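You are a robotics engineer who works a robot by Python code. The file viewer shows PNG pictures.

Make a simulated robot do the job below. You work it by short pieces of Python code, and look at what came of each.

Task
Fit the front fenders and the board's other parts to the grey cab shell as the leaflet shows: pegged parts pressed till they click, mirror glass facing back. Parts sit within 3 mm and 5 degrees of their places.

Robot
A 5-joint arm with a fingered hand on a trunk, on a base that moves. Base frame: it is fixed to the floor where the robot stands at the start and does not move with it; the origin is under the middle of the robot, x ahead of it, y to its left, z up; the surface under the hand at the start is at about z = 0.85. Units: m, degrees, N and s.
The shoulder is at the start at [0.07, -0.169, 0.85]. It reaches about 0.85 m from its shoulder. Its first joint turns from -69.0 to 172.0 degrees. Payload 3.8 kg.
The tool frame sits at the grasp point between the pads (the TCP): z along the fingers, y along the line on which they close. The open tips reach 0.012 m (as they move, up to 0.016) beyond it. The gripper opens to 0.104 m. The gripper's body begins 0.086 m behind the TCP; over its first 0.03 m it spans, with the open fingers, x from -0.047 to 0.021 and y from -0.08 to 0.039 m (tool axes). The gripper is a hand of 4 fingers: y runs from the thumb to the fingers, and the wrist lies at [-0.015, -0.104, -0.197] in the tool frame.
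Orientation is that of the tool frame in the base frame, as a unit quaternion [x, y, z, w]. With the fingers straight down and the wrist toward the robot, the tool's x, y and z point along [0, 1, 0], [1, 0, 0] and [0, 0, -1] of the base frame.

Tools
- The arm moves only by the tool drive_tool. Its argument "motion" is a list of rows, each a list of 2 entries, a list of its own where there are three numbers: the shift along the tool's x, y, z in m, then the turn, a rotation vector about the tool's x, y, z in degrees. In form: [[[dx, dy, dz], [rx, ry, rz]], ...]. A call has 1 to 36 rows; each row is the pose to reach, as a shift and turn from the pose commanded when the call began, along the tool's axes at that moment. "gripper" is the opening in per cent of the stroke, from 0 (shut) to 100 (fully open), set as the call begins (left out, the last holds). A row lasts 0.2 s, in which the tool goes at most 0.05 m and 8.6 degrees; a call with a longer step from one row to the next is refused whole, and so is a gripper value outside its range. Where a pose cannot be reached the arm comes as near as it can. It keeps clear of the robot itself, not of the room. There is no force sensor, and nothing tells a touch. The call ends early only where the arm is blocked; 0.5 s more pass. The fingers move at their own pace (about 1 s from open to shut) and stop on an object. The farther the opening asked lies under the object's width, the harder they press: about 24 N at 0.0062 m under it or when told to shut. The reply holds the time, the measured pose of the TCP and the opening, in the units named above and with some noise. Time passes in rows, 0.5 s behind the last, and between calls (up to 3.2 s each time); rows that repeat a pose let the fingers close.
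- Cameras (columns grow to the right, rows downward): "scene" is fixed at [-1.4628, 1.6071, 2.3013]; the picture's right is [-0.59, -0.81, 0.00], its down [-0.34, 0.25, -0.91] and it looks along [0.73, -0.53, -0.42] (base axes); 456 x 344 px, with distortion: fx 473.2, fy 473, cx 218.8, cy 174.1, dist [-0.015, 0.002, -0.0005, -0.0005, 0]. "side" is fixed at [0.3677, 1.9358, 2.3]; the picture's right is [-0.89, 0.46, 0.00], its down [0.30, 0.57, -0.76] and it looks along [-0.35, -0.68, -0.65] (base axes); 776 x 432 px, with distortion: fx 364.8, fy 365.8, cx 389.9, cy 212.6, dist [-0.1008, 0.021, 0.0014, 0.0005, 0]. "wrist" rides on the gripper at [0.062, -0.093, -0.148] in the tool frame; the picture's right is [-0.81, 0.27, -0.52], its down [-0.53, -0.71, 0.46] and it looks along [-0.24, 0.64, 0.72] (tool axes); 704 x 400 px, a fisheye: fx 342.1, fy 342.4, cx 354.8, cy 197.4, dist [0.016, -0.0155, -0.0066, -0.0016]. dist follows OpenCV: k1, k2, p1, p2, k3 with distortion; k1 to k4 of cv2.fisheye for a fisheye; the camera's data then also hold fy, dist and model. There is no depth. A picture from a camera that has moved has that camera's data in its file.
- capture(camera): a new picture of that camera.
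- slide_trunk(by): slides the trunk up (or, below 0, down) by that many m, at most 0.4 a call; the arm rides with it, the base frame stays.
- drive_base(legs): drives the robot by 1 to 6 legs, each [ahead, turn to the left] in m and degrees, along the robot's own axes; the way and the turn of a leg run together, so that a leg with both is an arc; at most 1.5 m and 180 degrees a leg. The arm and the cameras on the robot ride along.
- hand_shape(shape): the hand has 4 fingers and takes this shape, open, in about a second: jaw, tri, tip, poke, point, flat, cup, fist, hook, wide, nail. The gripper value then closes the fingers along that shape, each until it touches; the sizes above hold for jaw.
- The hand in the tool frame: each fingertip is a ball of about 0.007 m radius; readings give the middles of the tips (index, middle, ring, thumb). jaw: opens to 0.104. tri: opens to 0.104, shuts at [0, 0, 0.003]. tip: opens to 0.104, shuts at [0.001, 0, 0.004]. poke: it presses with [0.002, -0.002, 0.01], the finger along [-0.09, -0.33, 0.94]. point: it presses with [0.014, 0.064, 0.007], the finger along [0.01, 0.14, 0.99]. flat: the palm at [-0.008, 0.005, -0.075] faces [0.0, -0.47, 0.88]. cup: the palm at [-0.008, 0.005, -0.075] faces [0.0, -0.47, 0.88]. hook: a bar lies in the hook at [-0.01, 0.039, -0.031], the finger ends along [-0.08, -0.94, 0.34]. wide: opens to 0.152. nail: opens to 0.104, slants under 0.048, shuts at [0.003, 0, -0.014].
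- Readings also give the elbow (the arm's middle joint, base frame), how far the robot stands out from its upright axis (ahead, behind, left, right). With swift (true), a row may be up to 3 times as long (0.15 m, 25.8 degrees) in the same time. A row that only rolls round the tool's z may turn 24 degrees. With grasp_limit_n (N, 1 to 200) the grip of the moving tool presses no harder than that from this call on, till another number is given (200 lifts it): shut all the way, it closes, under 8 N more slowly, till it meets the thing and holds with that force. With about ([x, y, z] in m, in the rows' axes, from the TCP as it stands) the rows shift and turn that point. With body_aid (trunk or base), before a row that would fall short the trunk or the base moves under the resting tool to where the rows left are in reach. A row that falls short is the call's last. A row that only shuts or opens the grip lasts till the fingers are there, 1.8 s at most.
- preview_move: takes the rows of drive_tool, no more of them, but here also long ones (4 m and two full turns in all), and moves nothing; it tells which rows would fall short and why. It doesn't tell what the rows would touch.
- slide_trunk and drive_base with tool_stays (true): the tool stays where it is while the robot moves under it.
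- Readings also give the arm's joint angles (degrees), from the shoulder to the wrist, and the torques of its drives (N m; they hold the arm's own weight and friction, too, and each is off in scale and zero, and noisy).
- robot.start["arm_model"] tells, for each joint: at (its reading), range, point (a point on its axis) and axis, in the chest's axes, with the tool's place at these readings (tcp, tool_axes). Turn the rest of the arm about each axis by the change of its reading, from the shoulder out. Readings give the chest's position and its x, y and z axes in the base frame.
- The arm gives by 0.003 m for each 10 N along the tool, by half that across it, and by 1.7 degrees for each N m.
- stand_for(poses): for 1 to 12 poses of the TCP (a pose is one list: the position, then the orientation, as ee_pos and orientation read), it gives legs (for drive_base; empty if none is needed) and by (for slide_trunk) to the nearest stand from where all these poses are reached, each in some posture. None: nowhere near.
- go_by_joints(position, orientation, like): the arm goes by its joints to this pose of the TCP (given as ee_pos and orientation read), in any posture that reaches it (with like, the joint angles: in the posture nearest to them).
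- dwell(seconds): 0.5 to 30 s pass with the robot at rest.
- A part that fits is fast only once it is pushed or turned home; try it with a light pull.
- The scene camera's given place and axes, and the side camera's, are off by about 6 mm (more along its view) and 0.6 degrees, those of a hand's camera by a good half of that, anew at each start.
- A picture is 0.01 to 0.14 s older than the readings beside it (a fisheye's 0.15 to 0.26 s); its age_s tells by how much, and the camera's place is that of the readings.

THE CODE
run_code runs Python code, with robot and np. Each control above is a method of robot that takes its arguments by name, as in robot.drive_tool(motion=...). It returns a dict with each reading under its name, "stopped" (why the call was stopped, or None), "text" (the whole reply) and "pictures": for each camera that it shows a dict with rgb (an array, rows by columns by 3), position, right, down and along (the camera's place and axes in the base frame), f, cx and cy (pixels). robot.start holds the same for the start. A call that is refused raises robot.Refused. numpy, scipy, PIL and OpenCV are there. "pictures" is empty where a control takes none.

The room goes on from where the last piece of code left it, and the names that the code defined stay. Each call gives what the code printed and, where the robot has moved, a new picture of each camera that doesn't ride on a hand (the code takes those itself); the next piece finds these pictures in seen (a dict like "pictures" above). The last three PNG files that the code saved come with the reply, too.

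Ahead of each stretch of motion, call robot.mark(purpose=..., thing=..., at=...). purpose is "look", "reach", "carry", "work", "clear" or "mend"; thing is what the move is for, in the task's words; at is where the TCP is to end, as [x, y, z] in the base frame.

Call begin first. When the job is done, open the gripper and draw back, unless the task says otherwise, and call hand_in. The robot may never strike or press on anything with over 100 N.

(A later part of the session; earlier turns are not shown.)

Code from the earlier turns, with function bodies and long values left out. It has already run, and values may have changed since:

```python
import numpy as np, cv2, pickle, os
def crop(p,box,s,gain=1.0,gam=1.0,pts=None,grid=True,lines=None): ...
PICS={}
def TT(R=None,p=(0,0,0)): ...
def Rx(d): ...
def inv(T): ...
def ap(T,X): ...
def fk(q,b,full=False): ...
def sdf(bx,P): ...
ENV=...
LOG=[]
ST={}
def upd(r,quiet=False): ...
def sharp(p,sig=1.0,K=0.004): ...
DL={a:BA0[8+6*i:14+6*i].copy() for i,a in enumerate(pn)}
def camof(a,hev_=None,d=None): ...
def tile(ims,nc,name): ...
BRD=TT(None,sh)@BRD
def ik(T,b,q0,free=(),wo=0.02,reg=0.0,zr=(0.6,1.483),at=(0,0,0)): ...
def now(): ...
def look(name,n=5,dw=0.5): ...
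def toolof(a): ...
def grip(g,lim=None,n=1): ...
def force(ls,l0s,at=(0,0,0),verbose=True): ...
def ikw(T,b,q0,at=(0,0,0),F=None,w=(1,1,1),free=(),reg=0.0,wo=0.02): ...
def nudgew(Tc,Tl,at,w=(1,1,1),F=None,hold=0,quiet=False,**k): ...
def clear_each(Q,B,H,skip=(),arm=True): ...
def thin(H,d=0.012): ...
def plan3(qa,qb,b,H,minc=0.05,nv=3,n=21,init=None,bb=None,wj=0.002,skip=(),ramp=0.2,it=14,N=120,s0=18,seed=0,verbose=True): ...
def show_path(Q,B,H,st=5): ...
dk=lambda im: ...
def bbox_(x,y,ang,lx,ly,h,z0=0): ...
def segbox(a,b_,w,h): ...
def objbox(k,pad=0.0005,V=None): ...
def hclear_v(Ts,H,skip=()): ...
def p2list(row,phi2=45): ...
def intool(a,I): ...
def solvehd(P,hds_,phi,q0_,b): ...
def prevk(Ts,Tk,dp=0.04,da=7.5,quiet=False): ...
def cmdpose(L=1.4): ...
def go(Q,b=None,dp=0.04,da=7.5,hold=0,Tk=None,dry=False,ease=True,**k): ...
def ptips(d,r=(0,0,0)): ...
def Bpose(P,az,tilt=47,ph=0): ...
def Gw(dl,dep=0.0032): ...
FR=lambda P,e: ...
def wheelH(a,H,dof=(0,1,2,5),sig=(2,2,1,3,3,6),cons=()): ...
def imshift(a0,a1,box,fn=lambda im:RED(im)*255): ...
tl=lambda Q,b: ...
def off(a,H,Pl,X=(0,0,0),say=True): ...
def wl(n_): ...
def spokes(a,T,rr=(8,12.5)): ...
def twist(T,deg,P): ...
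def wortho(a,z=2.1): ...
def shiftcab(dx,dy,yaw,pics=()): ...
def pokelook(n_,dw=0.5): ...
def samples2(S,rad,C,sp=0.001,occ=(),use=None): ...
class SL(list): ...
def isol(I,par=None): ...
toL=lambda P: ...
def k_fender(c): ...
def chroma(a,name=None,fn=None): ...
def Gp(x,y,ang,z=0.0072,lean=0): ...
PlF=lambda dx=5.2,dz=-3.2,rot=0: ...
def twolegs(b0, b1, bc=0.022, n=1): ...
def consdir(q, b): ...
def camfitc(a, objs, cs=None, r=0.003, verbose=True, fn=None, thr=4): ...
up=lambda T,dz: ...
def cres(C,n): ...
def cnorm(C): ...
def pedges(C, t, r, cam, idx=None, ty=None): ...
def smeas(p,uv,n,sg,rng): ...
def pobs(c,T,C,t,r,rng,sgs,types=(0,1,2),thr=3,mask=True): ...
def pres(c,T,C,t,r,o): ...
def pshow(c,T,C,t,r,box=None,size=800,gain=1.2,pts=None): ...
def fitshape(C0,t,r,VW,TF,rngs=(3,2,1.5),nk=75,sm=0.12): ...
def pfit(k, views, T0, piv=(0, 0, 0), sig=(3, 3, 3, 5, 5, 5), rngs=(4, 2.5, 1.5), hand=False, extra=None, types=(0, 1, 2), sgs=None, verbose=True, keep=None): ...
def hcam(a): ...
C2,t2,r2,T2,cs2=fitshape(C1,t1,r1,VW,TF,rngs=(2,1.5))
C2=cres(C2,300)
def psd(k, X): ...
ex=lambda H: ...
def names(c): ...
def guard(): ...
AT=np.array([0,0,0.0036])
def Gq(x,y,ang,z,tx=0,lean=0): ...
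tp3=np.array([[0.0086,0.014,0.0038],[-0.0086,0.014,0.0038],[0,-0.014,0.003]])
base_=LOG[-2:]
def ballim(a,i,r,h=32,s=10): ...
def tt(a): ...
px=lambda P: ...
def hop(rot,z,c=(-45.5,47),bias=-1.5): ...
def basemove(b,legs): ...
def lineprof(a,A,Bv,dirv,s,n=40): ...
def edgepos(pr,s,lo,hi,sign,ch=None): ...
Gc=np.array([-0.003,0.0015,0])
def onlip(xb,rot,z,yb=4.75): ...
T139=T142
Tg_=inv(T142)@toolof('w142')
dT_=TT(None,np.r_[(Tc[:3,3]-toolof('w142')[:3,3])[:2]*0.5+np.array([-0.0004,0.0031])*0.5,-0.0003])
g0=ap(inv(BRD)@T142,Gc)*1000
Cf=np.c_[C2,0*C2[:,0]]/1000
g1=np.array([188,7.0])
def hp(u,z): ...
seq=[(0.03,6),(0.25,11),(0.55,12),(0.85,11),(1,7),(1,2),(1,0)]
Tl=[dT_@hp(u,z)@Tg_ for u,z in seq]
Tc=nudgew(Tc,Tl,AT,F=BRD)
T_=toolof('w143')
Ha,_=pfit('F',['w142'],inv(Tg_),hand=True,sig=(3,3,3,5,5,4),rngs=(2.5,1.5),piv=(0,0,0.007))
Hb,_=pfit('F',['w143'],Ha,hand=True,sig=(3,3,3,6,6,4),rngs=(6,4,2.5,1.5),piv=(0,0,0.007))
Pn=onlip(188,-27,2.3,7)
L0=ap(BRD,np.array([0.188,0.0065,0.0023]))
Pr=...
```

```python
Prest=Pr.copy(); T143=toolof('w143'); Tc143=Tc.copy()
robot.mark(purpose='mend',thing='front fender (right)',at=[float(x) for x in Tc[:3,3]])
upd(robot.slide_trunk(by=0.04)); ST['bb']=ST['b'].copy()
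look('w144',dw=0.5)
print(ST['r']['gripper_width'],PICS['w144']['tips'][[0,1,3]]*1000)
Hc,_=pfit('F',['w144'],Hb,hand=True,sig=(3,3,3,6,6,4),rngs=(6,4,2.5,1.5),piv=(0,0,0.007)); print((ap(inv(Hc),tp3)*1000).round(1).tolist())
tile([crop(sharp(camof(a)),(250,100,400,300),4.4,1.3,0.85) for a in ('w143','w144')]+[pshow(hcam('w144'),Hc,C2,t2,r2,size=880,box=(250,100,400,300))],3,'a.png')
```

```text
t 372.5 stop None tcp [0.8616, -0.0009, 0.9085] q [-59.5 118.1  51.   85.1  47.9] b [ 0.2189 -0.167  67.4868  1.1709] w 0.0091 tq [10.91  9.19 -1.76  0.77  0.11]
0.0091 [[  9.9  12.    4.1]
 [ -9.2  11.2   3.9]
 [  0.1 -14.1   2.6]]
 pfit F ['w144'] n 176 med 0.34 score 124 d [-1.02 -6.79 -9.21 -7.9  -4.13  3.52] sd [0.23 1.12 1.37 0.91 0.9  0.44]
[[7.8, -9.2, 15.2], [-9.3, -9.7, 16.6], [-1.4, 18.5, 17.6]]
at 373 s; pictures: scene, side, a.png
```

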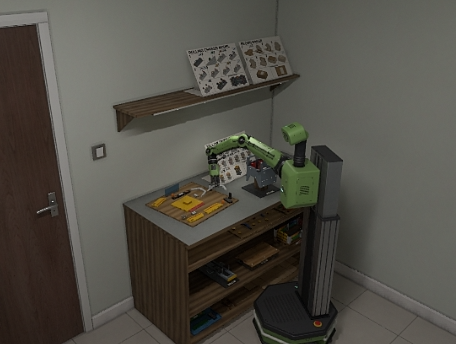

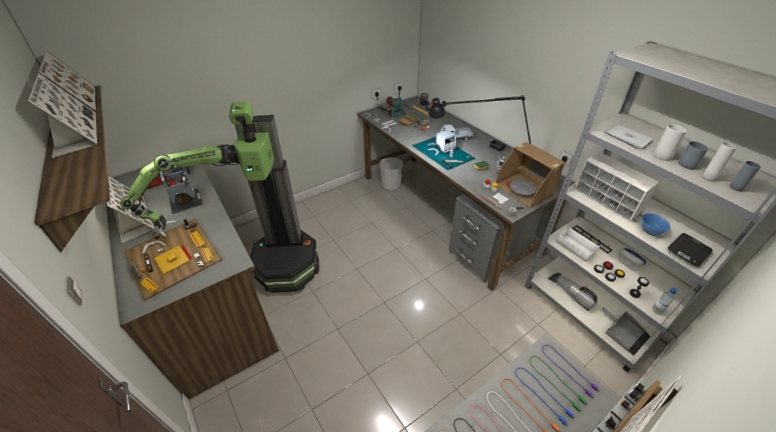

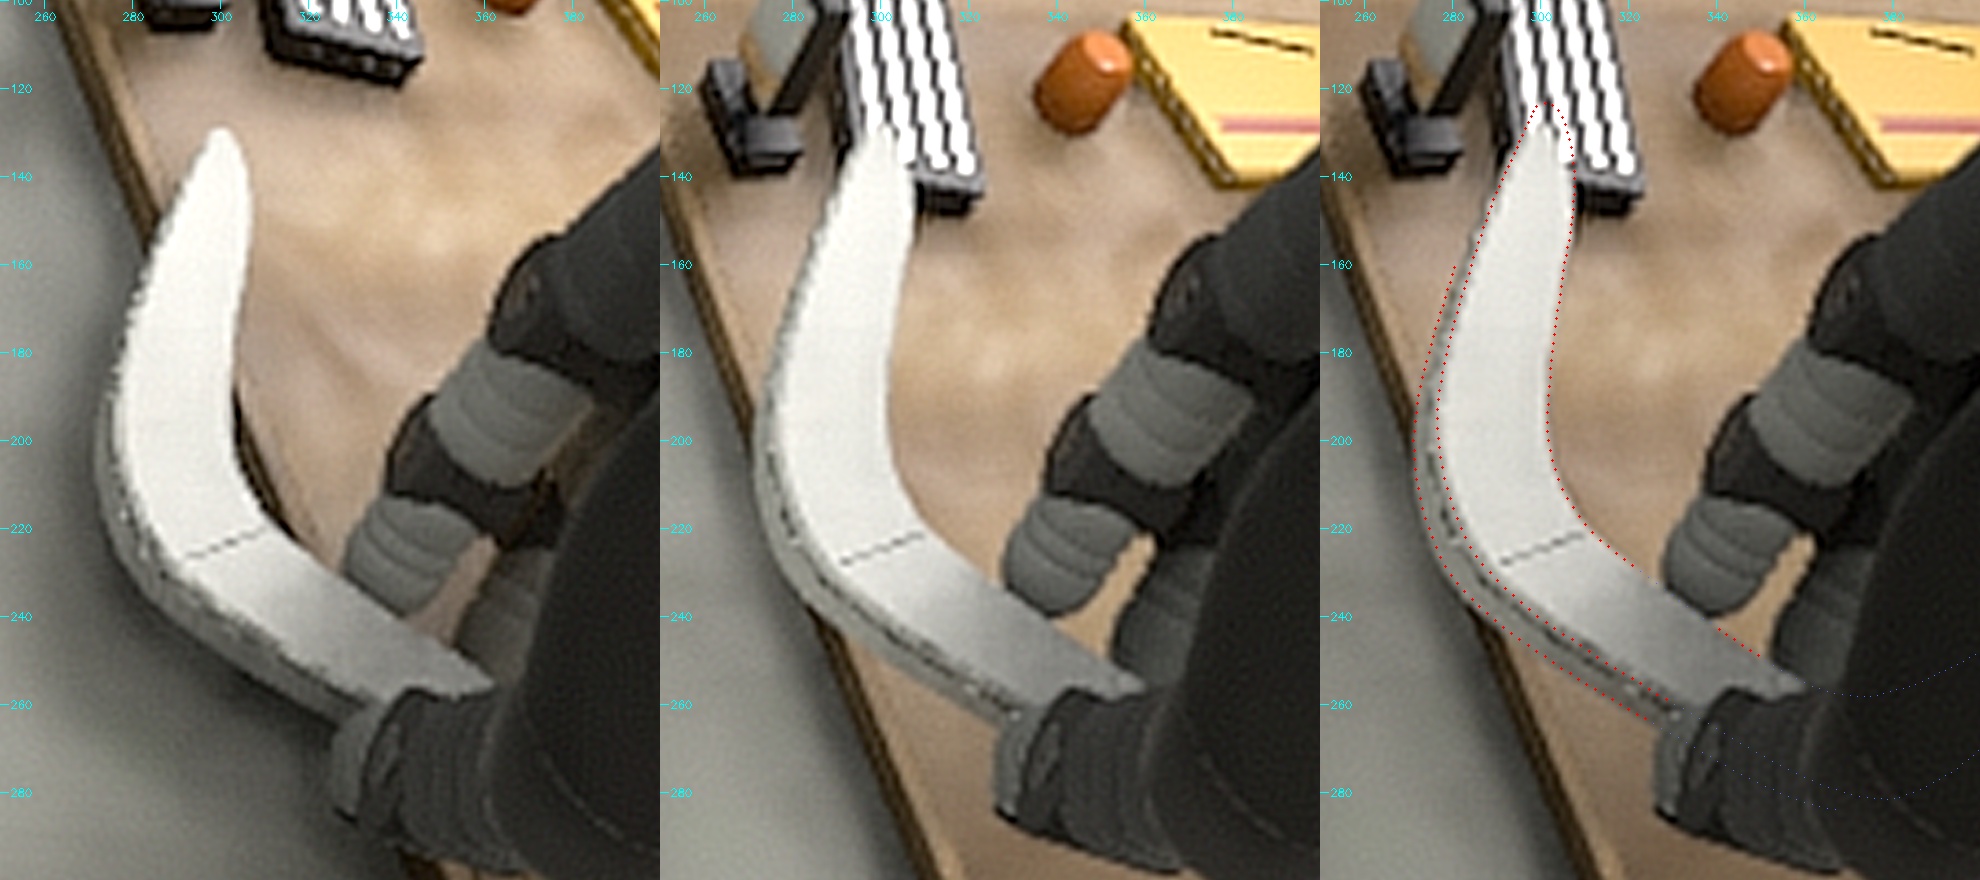

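```python
Tc=cmdpose(); DL['w144']=DL['w143'].copy(); camfitc('w144',['panel','grille','hl2','doorR'],verbose=False)
print((Tc[:3,3]-toolof('w144')[:3,3])*1000,(Tc143[:3,3]-T143[:3,3])*1000,(Tc[:3,3]-now()[:3,3])*1000)
dT_=TT(None,np.r_[((Tc[:3,3]-toolof('w144')[:3,3])+(Tc143[:3,3]-T143[:3,3]))[:2]/2,0])
Pn=onlip(188,-27,2.3,7.0); Gt=Pn@Gq(-3,1.2,183.5,6.8,tx=0.8)
Tl=[dT_@up(Gt,z) for z in (30,14,5,0,-2.5)]
base_=LOG[-2:]
Tc=nudgew(Tc,Tl,AT,F=BRD)
look('w145'); force(LOG[-2:],base_,AT); print(ST['r']['gripper_width'],PICS['w145']['tips'][[0,1,3]]*1000)
DL['w145']=DL['w144'].copy(); camfitc('w145',['panel','grille','hl2','doorR'],verbose=False)
T_=toolof('w145'); print('tips board',(ap(inv(BRD)@T_,tp3)*1000).round(1).tolist(),'read',(ap(inv(BRD)@now(),tp3)[:,2]*1000).round(1),'cmd',(ap(inv(BRD)@Tc,tp3)[:,2]*1000).round(1))
Pr,sc=pfit('F',['w145'],Prest,sig=(4,4,0,3,3,4),rngs=(6,4,2.5,1.5)); print((ap(inv(Pr)@T_,tp3)*1000).round(1).tolist())
tile([crop(sharp(camof(a)),(250,100,400,300),4.4,1.3,0.85) for a in ('w143','w145')]+[pshow(camof('w145'),Pr,C2,t2,r2,size=880,box=(250,100,400,300))],3,'a.png')
```

```text
[-0.7664  1.9507  0.3138] [-0.043   2.901  -0.5883] [-0.9343  1.4048 -1.1904]
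end q [-61.8 117.3  55.9  75.   45.3] mm 0.00 deg [-0.04 -0.12 -0.01]
nudge t 374.4 None w 0.0095 tq [ 7.24  6.05 -1.2  -0.86 -0.18] []
t 374.9 hand pushes (cab axes) [  3.1  -0.6 -12.4] res [ 0.17 -0.46  0.02  0.08 -0.09]
0.0095 [[  8.9  10.3   3.8]
 [ -9.2  10.1   4. ]
 [  0.3 -15.2   3.3]]
tips board [[170.6, 11.9, 10.0], [183.0, 23.9, 10.1], [196.3, -2.2, 11.2]] read [11.1 11.1 12.2] cmd [6.2 6.2 7.4]
 pfit F ['w145'] n 140 med 0.32 score 103 d [-0.11  0.41  1.56 -0.9  -0.11] sd [0.25 0.23 0.48 0.57 0.29]
[[6.9, -14.0, 8.2], [-10.2, -15.0, 8.8], [-3.2, 13.5, 8.4]]
at 375 s; pictures: scene, side, a.png
```

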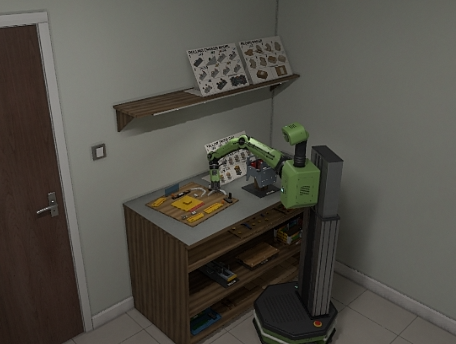

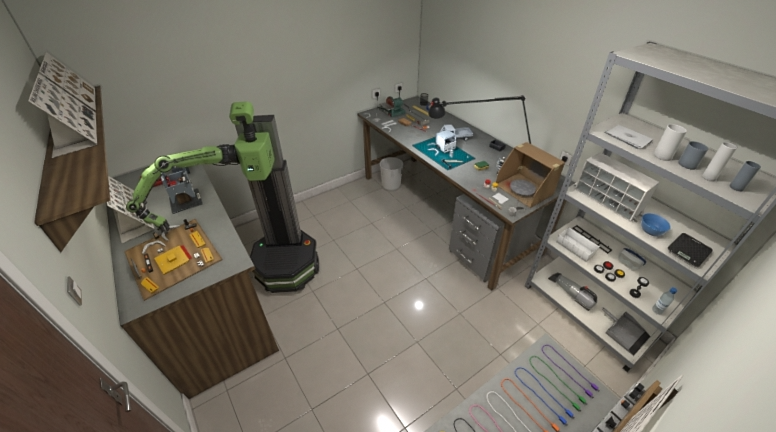

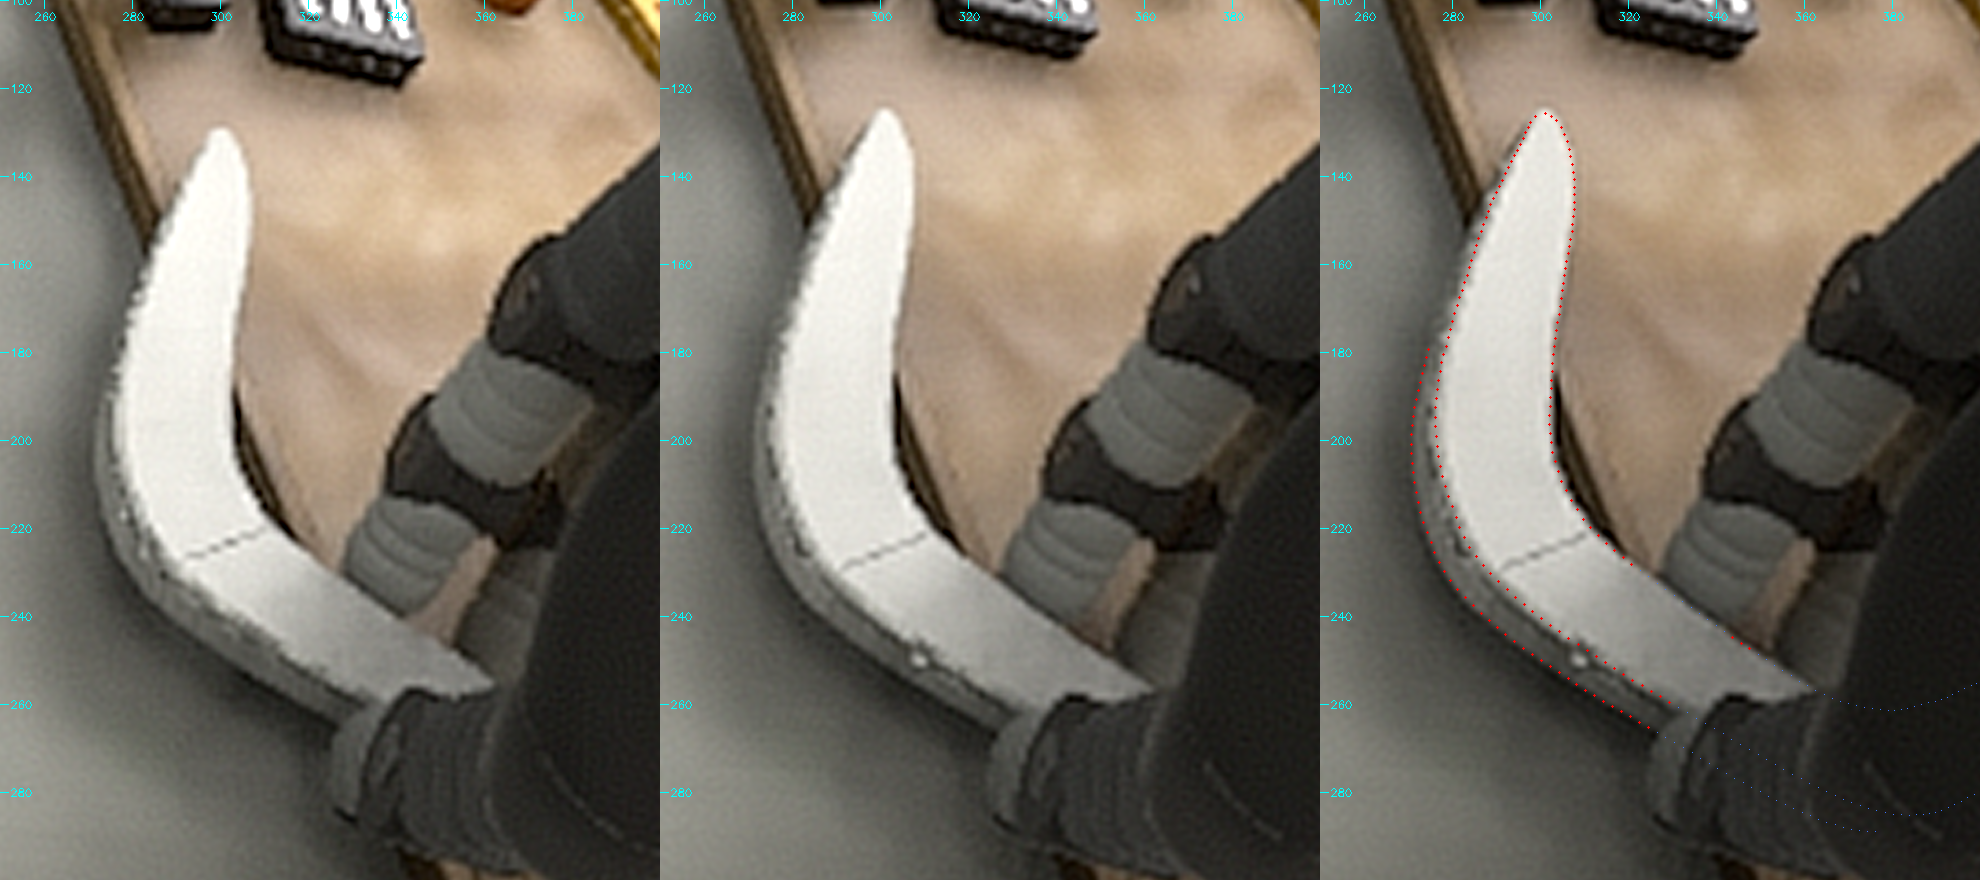

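```python
grip(19,5)
look('w146'); force(LOG[-2:],base_,AT); print(ST['r']['gripper_width'],PICS['w146']['tips'][[0,1,3]]*1000)
DL['w146']=DL['w145'].copy(); camfitc('w146',['panel','grille','hl2','doorR'],verbose=False)
T_=toolof('w146'); print('tips board',(ap(inv(BRD)@T_,tp3)*1000).round(1).tolist(),'read',(ap(inv(BRD)@now(),tp3)[:,2]*1000).round(1),'cmd',(ap(inv(BRD)@Tc,tp3)[:,2]*1000).round(1))
print(imshift('w145','w146',(305,60,400,115)),imshift('w145','w146',(285,120,315,160)),imshift('w145','w146',(275,205,320,240)))
Pr2,sc=pfit('F',['w146'],Prest,sig=(4,4,3,3,3,4),rngs=(6,4,2.5,1.5)); print((ap(inv(Pr2)@T_,tp3)*1000).round(1).tolist(),(ap(inv(BRD)@Pr2,np.array([[-0.003,0,0],[0.058,-0.062,0],[-0.064,-0.063,0]]))*1000).round(1))
tile([crop(sharp(camof(a)),(250,100,400,330),4.4,1.3,0.85) for a in ('w145','w146')]+[pshow(camof('w146'),Pr2,C2,t2,r2,size=1012,box=(250,100,400,330))],3,'a.png')
```

```text
grip t 376.2 w 0.0176 tips [0.0089, 0.0126, 0.0033] [-0.0007, -0.0193, 0.0036] None
t 376.7 hand pushes (cab axes) [  0.2   1.8 -11.3] res [ 0.08 -0.26  0.    0.05 -0.06]
0.0174 [[  8.9  12.6   3.3]
 [ -9.2  15.5   3.6]
 [ -0.7 -19.3   3.6]]
tips board [[170.8, 10.6, 8.3], [183.2, 22.6, 8.3], [196.5, -3.5, 9.4]] read [ 9.4  9.4 10.5] cmd [6.2 6.2 7.4]
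(array([ 1.8, -1.5]), 0.99) (array([-1. , -2.5]), 0.98) (array([ 2.2, -0.1]), 0.99)
 pfit F ['w146'] n 145 med 0.25 score 110 d [-0.25 -0.04 -1.26  1.31 -1.38  2.38] sd [0.23 0.97 1.28 0.64 0.5  0.34]
[[7.2, -12.9, 7.5], [-10.0, -13.1, 8.2], [-1.7, 15.0, 7.8]] [[187.1   7.8   0.9]
 [100.2  10.8   1. ]
 [188.   95.4  -4.3]]
at 377 s; pictures: scene, side, a.png
```

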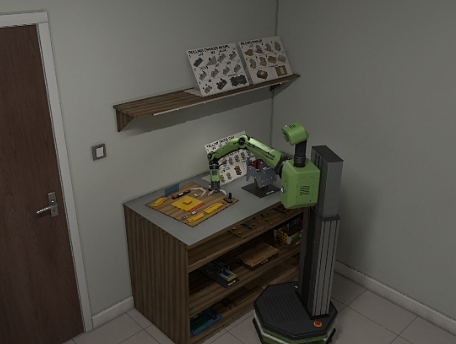

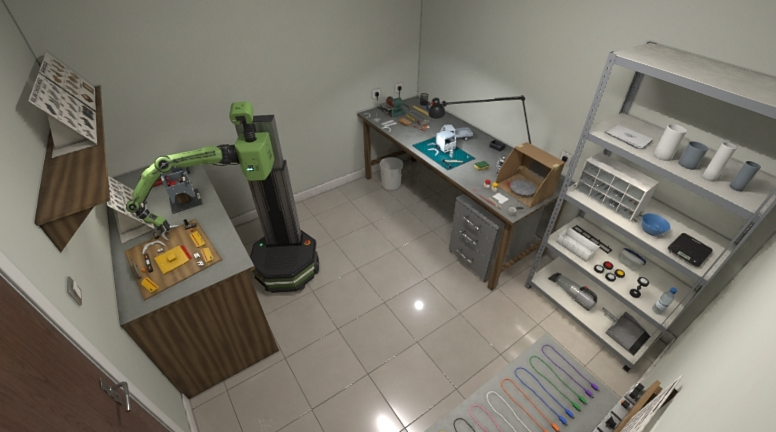

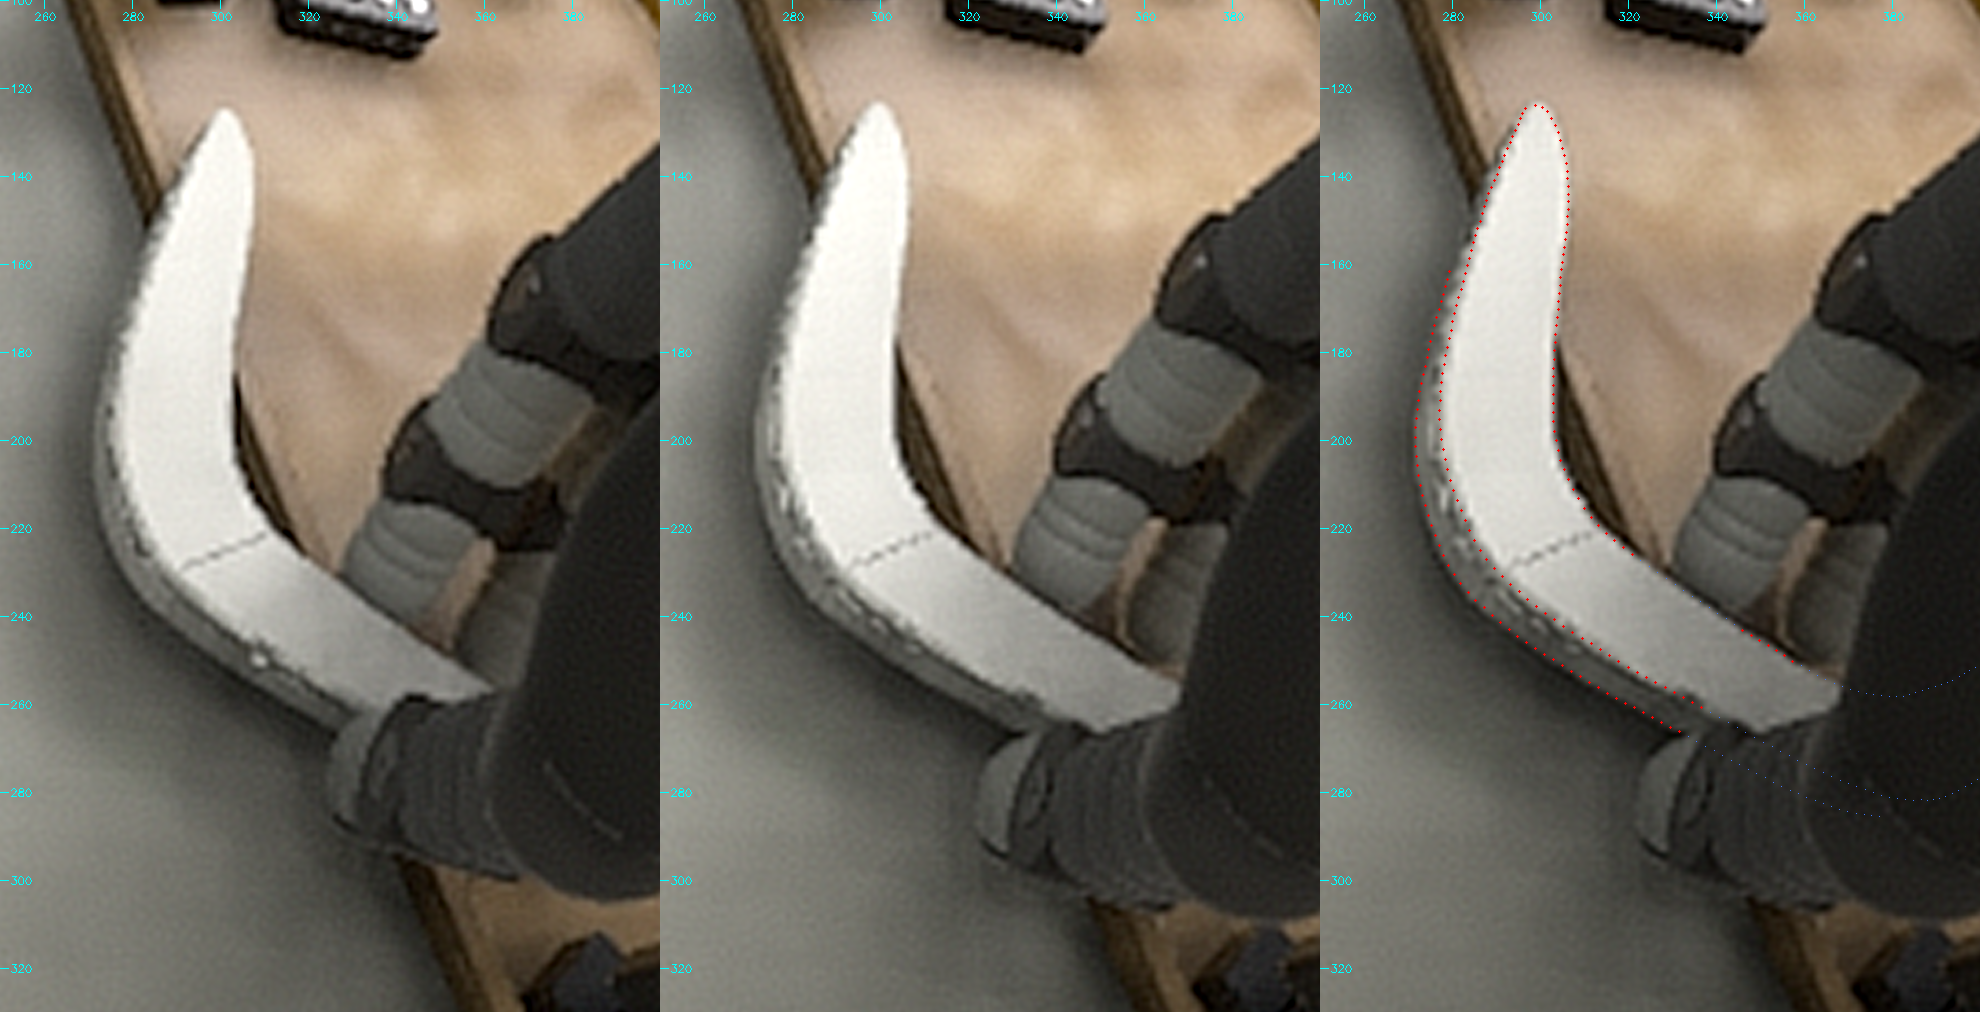

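```python
robot.mark(purpose='reach',thing='front fender (right)',at=[float(x) for x in Tc[:3,3]])
Tc=nudgew(Tc,[up(Tc,1.2)],AT,F=BRD,gripper=0,grasp_limit_n=5,hold=2)
look('w147'); force(LOG[-2:],base_,AT); print([r['gripper_width'] for r in LOG[-2:]],PICS['w147']['tips'][[0,1,3]]*1000)
print(imshift('w146','w147',(305,60,400,115)),imshift('w146','w147',(285,120,315,160)),imshift('w146','w147',(275,205,320,240)))
tile([crop(sharp(camof(a)),(280,180,400,300),5.5,1.5,0.85) for a in ('w142','w145','w147')],3,'a.png')
```

```text
end q [-61.8 117.3  55.8  75.3  45.4] mm 0.00 deg [0.05 0.13 0.02]
nudge t 377.8 None w 0.0061 tq [ 8.36  6.57 -0.89 -0.58 -0.11] []
t 378.3 hand pushes (cab axes) [ 2.8 -1.  -9.9] res [ 0.45 -0.56  0.18  0.01 -0.04]
[0.0061, 0.0059] [[  9.4  10.    4.3]
 [ -7.2  10.1   3.3]
 [ -0.1 -15.    3.7]]
(array([-2.3,  2.1]), 1.0) (array([-3.6,  1.9]), 1.0) (array([-3.6,  0.7]), 0.99)
at 378 s; pictures: scene, side, a.png
```

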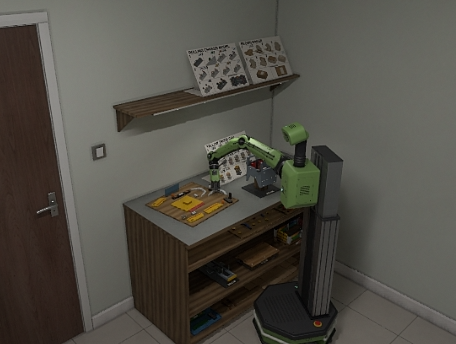

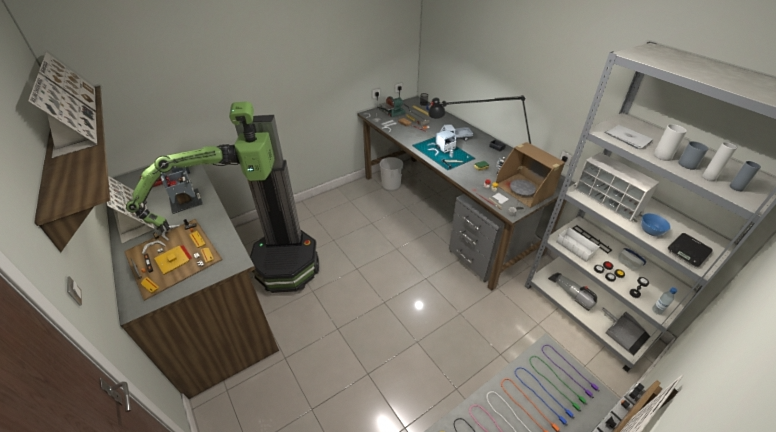

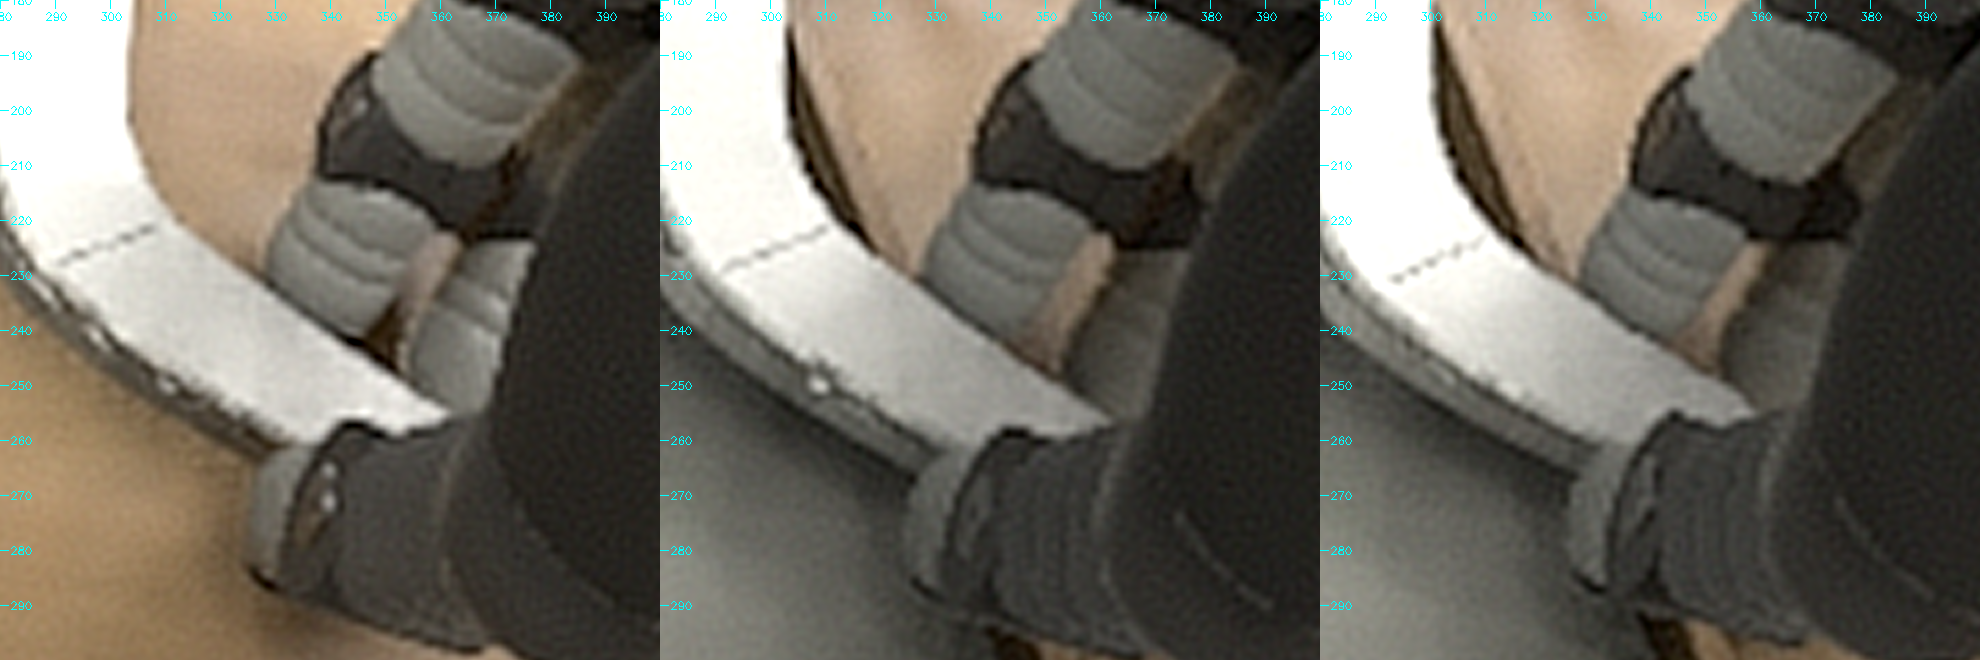

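```python
tp3=np.array([[0.0088,0.0108,0.0038],[-0.0088,0.0108,0.0038],[0,-0.0148,0.003]])
DL['w147']=DL['w146'].copy(); camfitc('w147',['panel','grille','hl2','doorR'],verbose=False); T_=toolof('w147')
print('tips board',(ap(inv(BRD)@T_,tp3)*1000).round(1).tolist())
Pr3,sc=pfit('F',['w147'],Prest,sig=(4,4,0,2,2,4),rngs=(6,4,2.5,1.5)); Tg_=inv(Pr3)@T_; print((ap(Tg_,tp3)*1000).round(1).tolist())
dT_=TT(None,np.r_[(Tc[:3,3]-T_[:3,3])[:2],0]); print(dT_[:3,3]*1000)
for rot,xb in ((-45,178),(-50,176),(-55,175)):
    Pn=onlip(xb,rot,2.3,5.5); Gt=Pn@Gq(-3,0.0,183,5.5,tx=0)
    q,b_,d,a=ik(dT_@Gt,ST['bb'],[-58,116,53,83,52],free=[3],at=AT); print(rot,xb,q.round(1),b_.round(3),round(d,2),round(a,2),(ap(inv(BRD)@inv(dT_)@fk(q,b_),tp3)*1000).round(1).tolist(), [round(float(sdf(ENV[k],ap(Pn,Cf)).min()*1000)) for k in ('p_m1','p_m2')])
    q=ikw(dT_@Gt,ST['bb'],q,at=AT,F=Pn)[0]; print('   same trunk',(ap(inv(BRD)@inv(dT_)@fk(q,ST['bb']),tp3)*1000).round(1).tolist())
```

```text
tips board [[171.5, 9.9, 10.1], [184.1, 22.1, 10.1], [195.6, -2.4, 11.2]]
 pfit F ['w147'] n 138 med 0.27 score 104 d [ 0.23 -0.46  2.36 -2.16  3.12] sd [0.3  0.33 0.62 0.69 0.34]
[[6.8, -11.4, 8.1], [-10.8, -11.3, 9.1], [-1.9, 14.3, 8.1]]
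[2.2643 2.114  0.    ]
-45 178 [-57.4 110.2  65.   59.8  57.1] [ 0.219 -0.167 67.487  1.206] 0.0 0.0 [[164.8, 12.9, 7.6], [180.7, 20.4, 7.6], [183.8, -6.5, 8.4]] [25, 12]
   same trunk [[164.7, 12.6, 8.7], [180.4, 20.5, 7.7], [184.1, -6.3, 7.5]]
-50 176 [-56.7 108.4  67.4  55.   59.9] [ 0.219 -0.167 67.487  1.217] 0.0 0.0 [[163.5, 14.0, 7.6], [180.0, 20.1, 7.6], [180.7, -6.9, 8.4]] [29, 11]
   same trunk [[163.3, 13.5, 9.1], [179.5, 20.3, 7.7], [181.2, -6.7, 7.3]]
-55 175 [-56.  106.7  69.5  50.4  62.8] [ 0.219 -0.167 67.487  1.226] 0.0 0.0 [[163.3, 15.0, 7.6], [180.3, 19.7, 7.6], [178.6, -7.3, 8.4]] [33, 9]
   same trunk [[163.0, 14.4, 9.5], [179.6, 20.0, 7.6], [179.4, -7.1, 7.1]]
at 378 s; pictures: none, as the robot has not moved
```

```python
g0=ap(inv(BRD)@Pr3,Gc)*1000; r0_=np.degrees(np.arctan2(*(T139[:3,:3].T@Pr3[:3,0])[[1,0]])); print(g0,r0_)
Tg_=inv(onlip(g0[0],r0_,2.3,g0[1]))@T_
g1=np.array([176,5.5])
def hp(u,z): 
    g=g0[:2]+(g1-g0[:2])*u; return onlip(g[0],r0_+(-50-r0_)*u,z,g[1])
seq=[(0,0),(0.05,5),(0.35,7),(0.68,7),(0.97,5),(1,1),(1,-1.5)]
Tl=[dT_@hp(u,z)@Tg_ for u,z in seq]
robot.mark(purpose='mend',thing='front fender (right)',at=[float(x) for x in Tl[-1][:3,3]])
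Tc=nudgew(Tc,Tl,AT,F=BRD,gripper=0,grasp_limit_n=2)
look('w148'); print([r['gripper_width'] for r in LOG[-2:]],PICS['w148']['tips'][[0,1,3]]*1000)
DL['w148']=DL['w147'].copy(); camfitc('w148',['panel','grille','hl2','doorR','roof'],verbose=False); T_=toolof('w148')
print('tips board',(ap(inv(BRD)@T_,tp3)*1000).round(1).tolist(),'read',(ap(inv(BRD)@now(),tp3)[:,2]*1000).round(1),'cmd',(ap(inv(BRD)@Tc,tp3)[:,2]*1000).round(1))
Pr4,sc=pfit('F',['w148'],hp(1,2.3),sig=(4,4,0,2,2,4),rngs=(8,6,4,2.5,1.5)); print((ap(inv(Pr4)@T_,tp3)*1000).round(1).tolist())
tile([crop(sharp(camof('w148')),(100,0,600,400),2,1.2,0.85),pshow(camof('w148'),Pr4,C2,t2,r2,size=800,box=(230,100,430,300))],2,'a.png')
```

```text
[187.4815   6.8144   2.2353] -23.272854976109418
end q [-53.9 109.   61.6  67.6  65.8] mm 0.01 deg [2.78 7.19 2.68]
nudge t 380.0 None w 0.0056 tq [ 6.43  8.48 -0.38  0.28  0.  ] []
[0.0056, 0.0056] [[  8.8  10.4   4.9]
 [ -8.5  10.1   4.1]
 [  0.  -14.8   4.2]]
tips board [[166.5, 12.7, 11.6], [182.9, 18.8, 10.0], [183.4, -8.3, 9.8]] read [10.2  8.5  8.3] cmd [8.1 6.3 6.1]
 pfit F ['w148'] n 138 med 0.27 score 105 d [-4.08  0.05 -1.51  2.2   2.07] sd [0.23 0.38 0.64 0.74 0.26]
[[7.3, -8.8, 9.4], [-10.1, -9.0, 7.1], [-1.6, 16.7, 7.8]]
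at 380 s; pictures: scene, side, a.png
```

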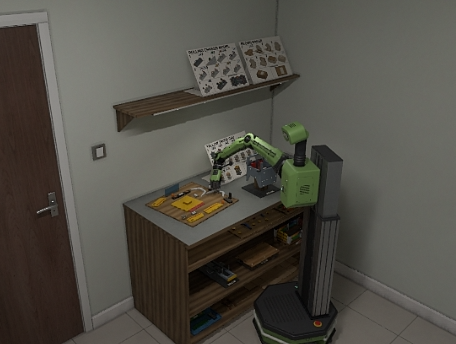

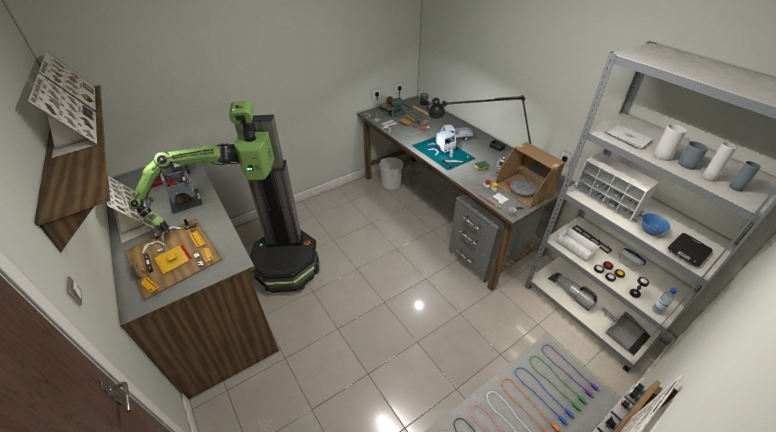

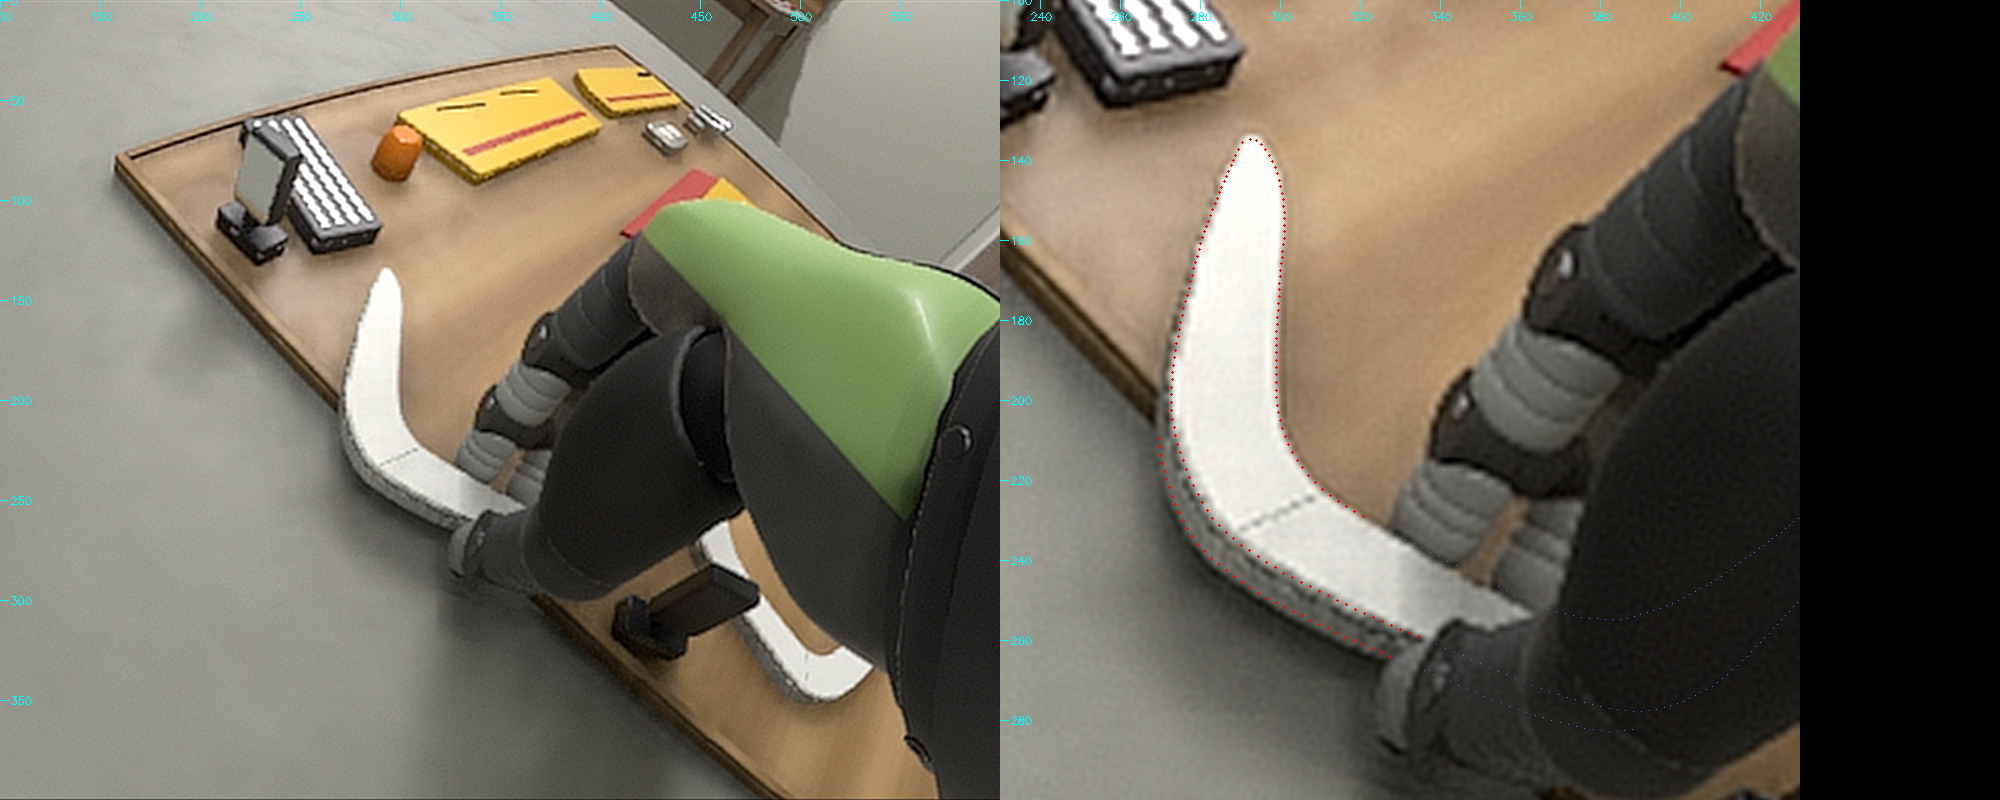

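```python
grip(23,5)
upd(robot.slide_trunk(by=0.046)); ST['bb']=ST['b'].copy(); Tc=cmdpose()
look('w149'); DL['w149']=DL['w148'].copy(); camfitc('w149',['panel','grille','hl2','doorR','roof'],verbose=False); T_=toolof('w149'); print((DL['w149']*1000).round(1))
def rest(xb,rot,yb,tilt):
    L0=ap(BRD,np.array([0,0.0065,0.0023])); return TT(None,L0)@TT(BRD[:3,:3]@Rx(-tilt)@BRD[:3,:3].T,[0,0,0])@TT(None,-L0)@onlip(xb,rot,2.3,yb)
Pr5,sc=pfit('F',['w149'],rest(180,-48,6,1.7),sig=(4,4,0,0,0,4),rngs=(8,6,4,2.5,1.5))
pfit('F',['w149'],Pr5,sig=(4,4,3,3,3,4),rngs=(2.5,1.5))
print(ap(inv(BRD)@Pr5,Gc)*1000)
tile([pshow(camof('w149'),Pr5,C2,t2,r2,size=900)],1,'a.png')
```

```text
grip t 382.0 w 0.0245 tips [0.0094, 0.0194, 0.0038] [0.0004, -0.0199, 0.0027] None
t 383.1 stop None tcp [0.8535, -0.0054, 0.912] q [-53.9 109.   61.8  67.1  65.8] b [ 0.2179 -0.1667 67.4921  1.2178] w 0.0233 tq [ 9.08 10.11 -1.16  0.72  0.11]
[-2.5 -0.2 -1.3  0.7  0.2 -2.7]
 pfit F ['w149'] n 166 med 0.21 score 131 d [ 1.17  0.18 -0.75] sd [0.16 0.09 0.19]
 pfit F ['w149'] n 169 med 0.19 score 137 d [ 0.22 -1.01 -1.84  0.49  0.04 -0.47] sd [0.21 1.08 1.62 0.77 0.54 0.28]
[178.9474   5.3959   2.3328]
at 384 s; pictures: scene, side, a.png
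```

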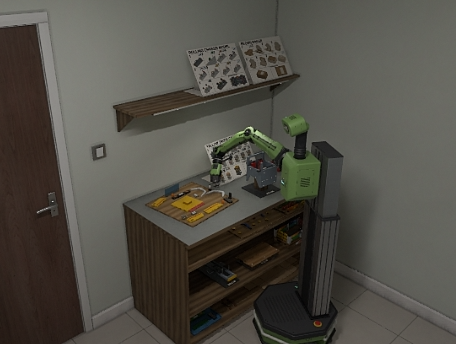

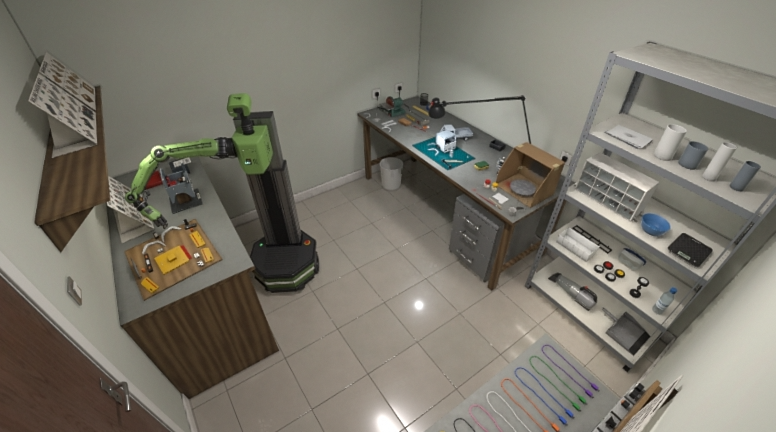

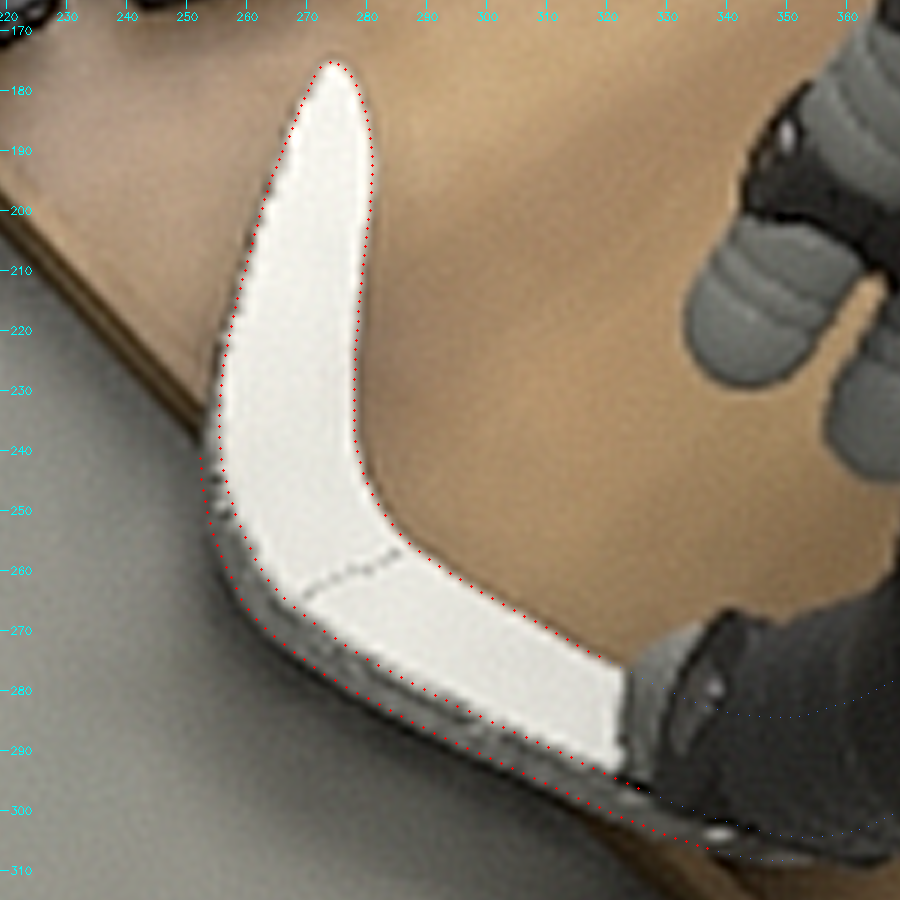

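```python
Pl5=onlip(*(lambda g,r:(g[0],r,2.3,g[1]))(ap(inv(BRD)@Pr5,Gc)*1000,np.degrees(np.arctan2(*(T139[:3,:3].T@Pr5[:3,0])[[1,0]]))))
Gt=Pl5@Gq(-2,0.6,181.5,6.5,tx=0.8)
dT_=TT(None,np.r_[(Tc[:3,3]-T_[:3,3])[:2],0]); print(dT_[:3,3]*1000,(ap(inv(BRD)@Gt,tp3)*1000).round(1).tolist())
base_=LOG[-2:]
robot.mark(purpose='reach',thing='front fender (right)',at=[float(x) for x in Gt[:3,3]])
Tc=nudgew(Tc,[dT_@up(Gt,z) for z in (32,16,6,1,-1.5)],AT,F=BRD)
look('w150'); force(LOG[-2:],base_,AT)
DL['w150']=DL['w149'].copy(); camfitc('w150',['panel','grille','hl2','doorR','roof'],verbose=False); T_=toolof('w150')
print('tips board',(ap(inv(BRD)@T_,tp3)*1000).round(1).tolist(),'read',(ap(inv(BRD)@now(),tp3)[:,2]*1000).round(1),'cmd',(ap(inv(BRD)@Tc,tp3)[:,2]*1000).round(1))
Pr6,sc=pfit('F',['w150'],Pr5,sig=(4,4,0,0,0,4),rngs=(4,2.5,1.5)); print((ap(inv(Pr6)@T_,tp3)*1000).round(1).tolist())
tile([pshow(camof('w150'),Pr6,C2,t2,r2,size=900,box=(230,100,430,320))],1,'a.png')
```

```text
[-0.646   3.4691  0.    ] [[165.7, 13.0, 8.4], [182.3, 19.1, 8.4], [182.8, -8.0, 9.6]]
end q [-57.1 108.9  67.5  54.3  60.4] mm 0.00 deg [0.06 0.13 0.04]
nudge t 384.9 None w 0.0234 tq [ 8.79  8.75 -0.62  0.3  -0.02] []
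t 385.4 hand pushes (cab axes) [ 0.7 -0.2 -3.2] res [ 0.62 -0.76  0.19 -0.04  0.01]
tips board [[166.4, 11.7, 8.9], [182.9, 17.8, 8.9], [183.6, -9.2, 10.0]] read [7.6 7.6 8.7] cmd [7.  7.  8.1]
 pfit F ['w150'] n 163 med 0.24 score 129 d [-0.48  0.68 -0.19] sd [0.14 0.08 0.17]
[[7.4, -8.9, 6.8], [-10.2, -9.5, 7.0], [-2.2, 16.4, 7.2]]
at 385 s; pictures: scene, side, a.png
```

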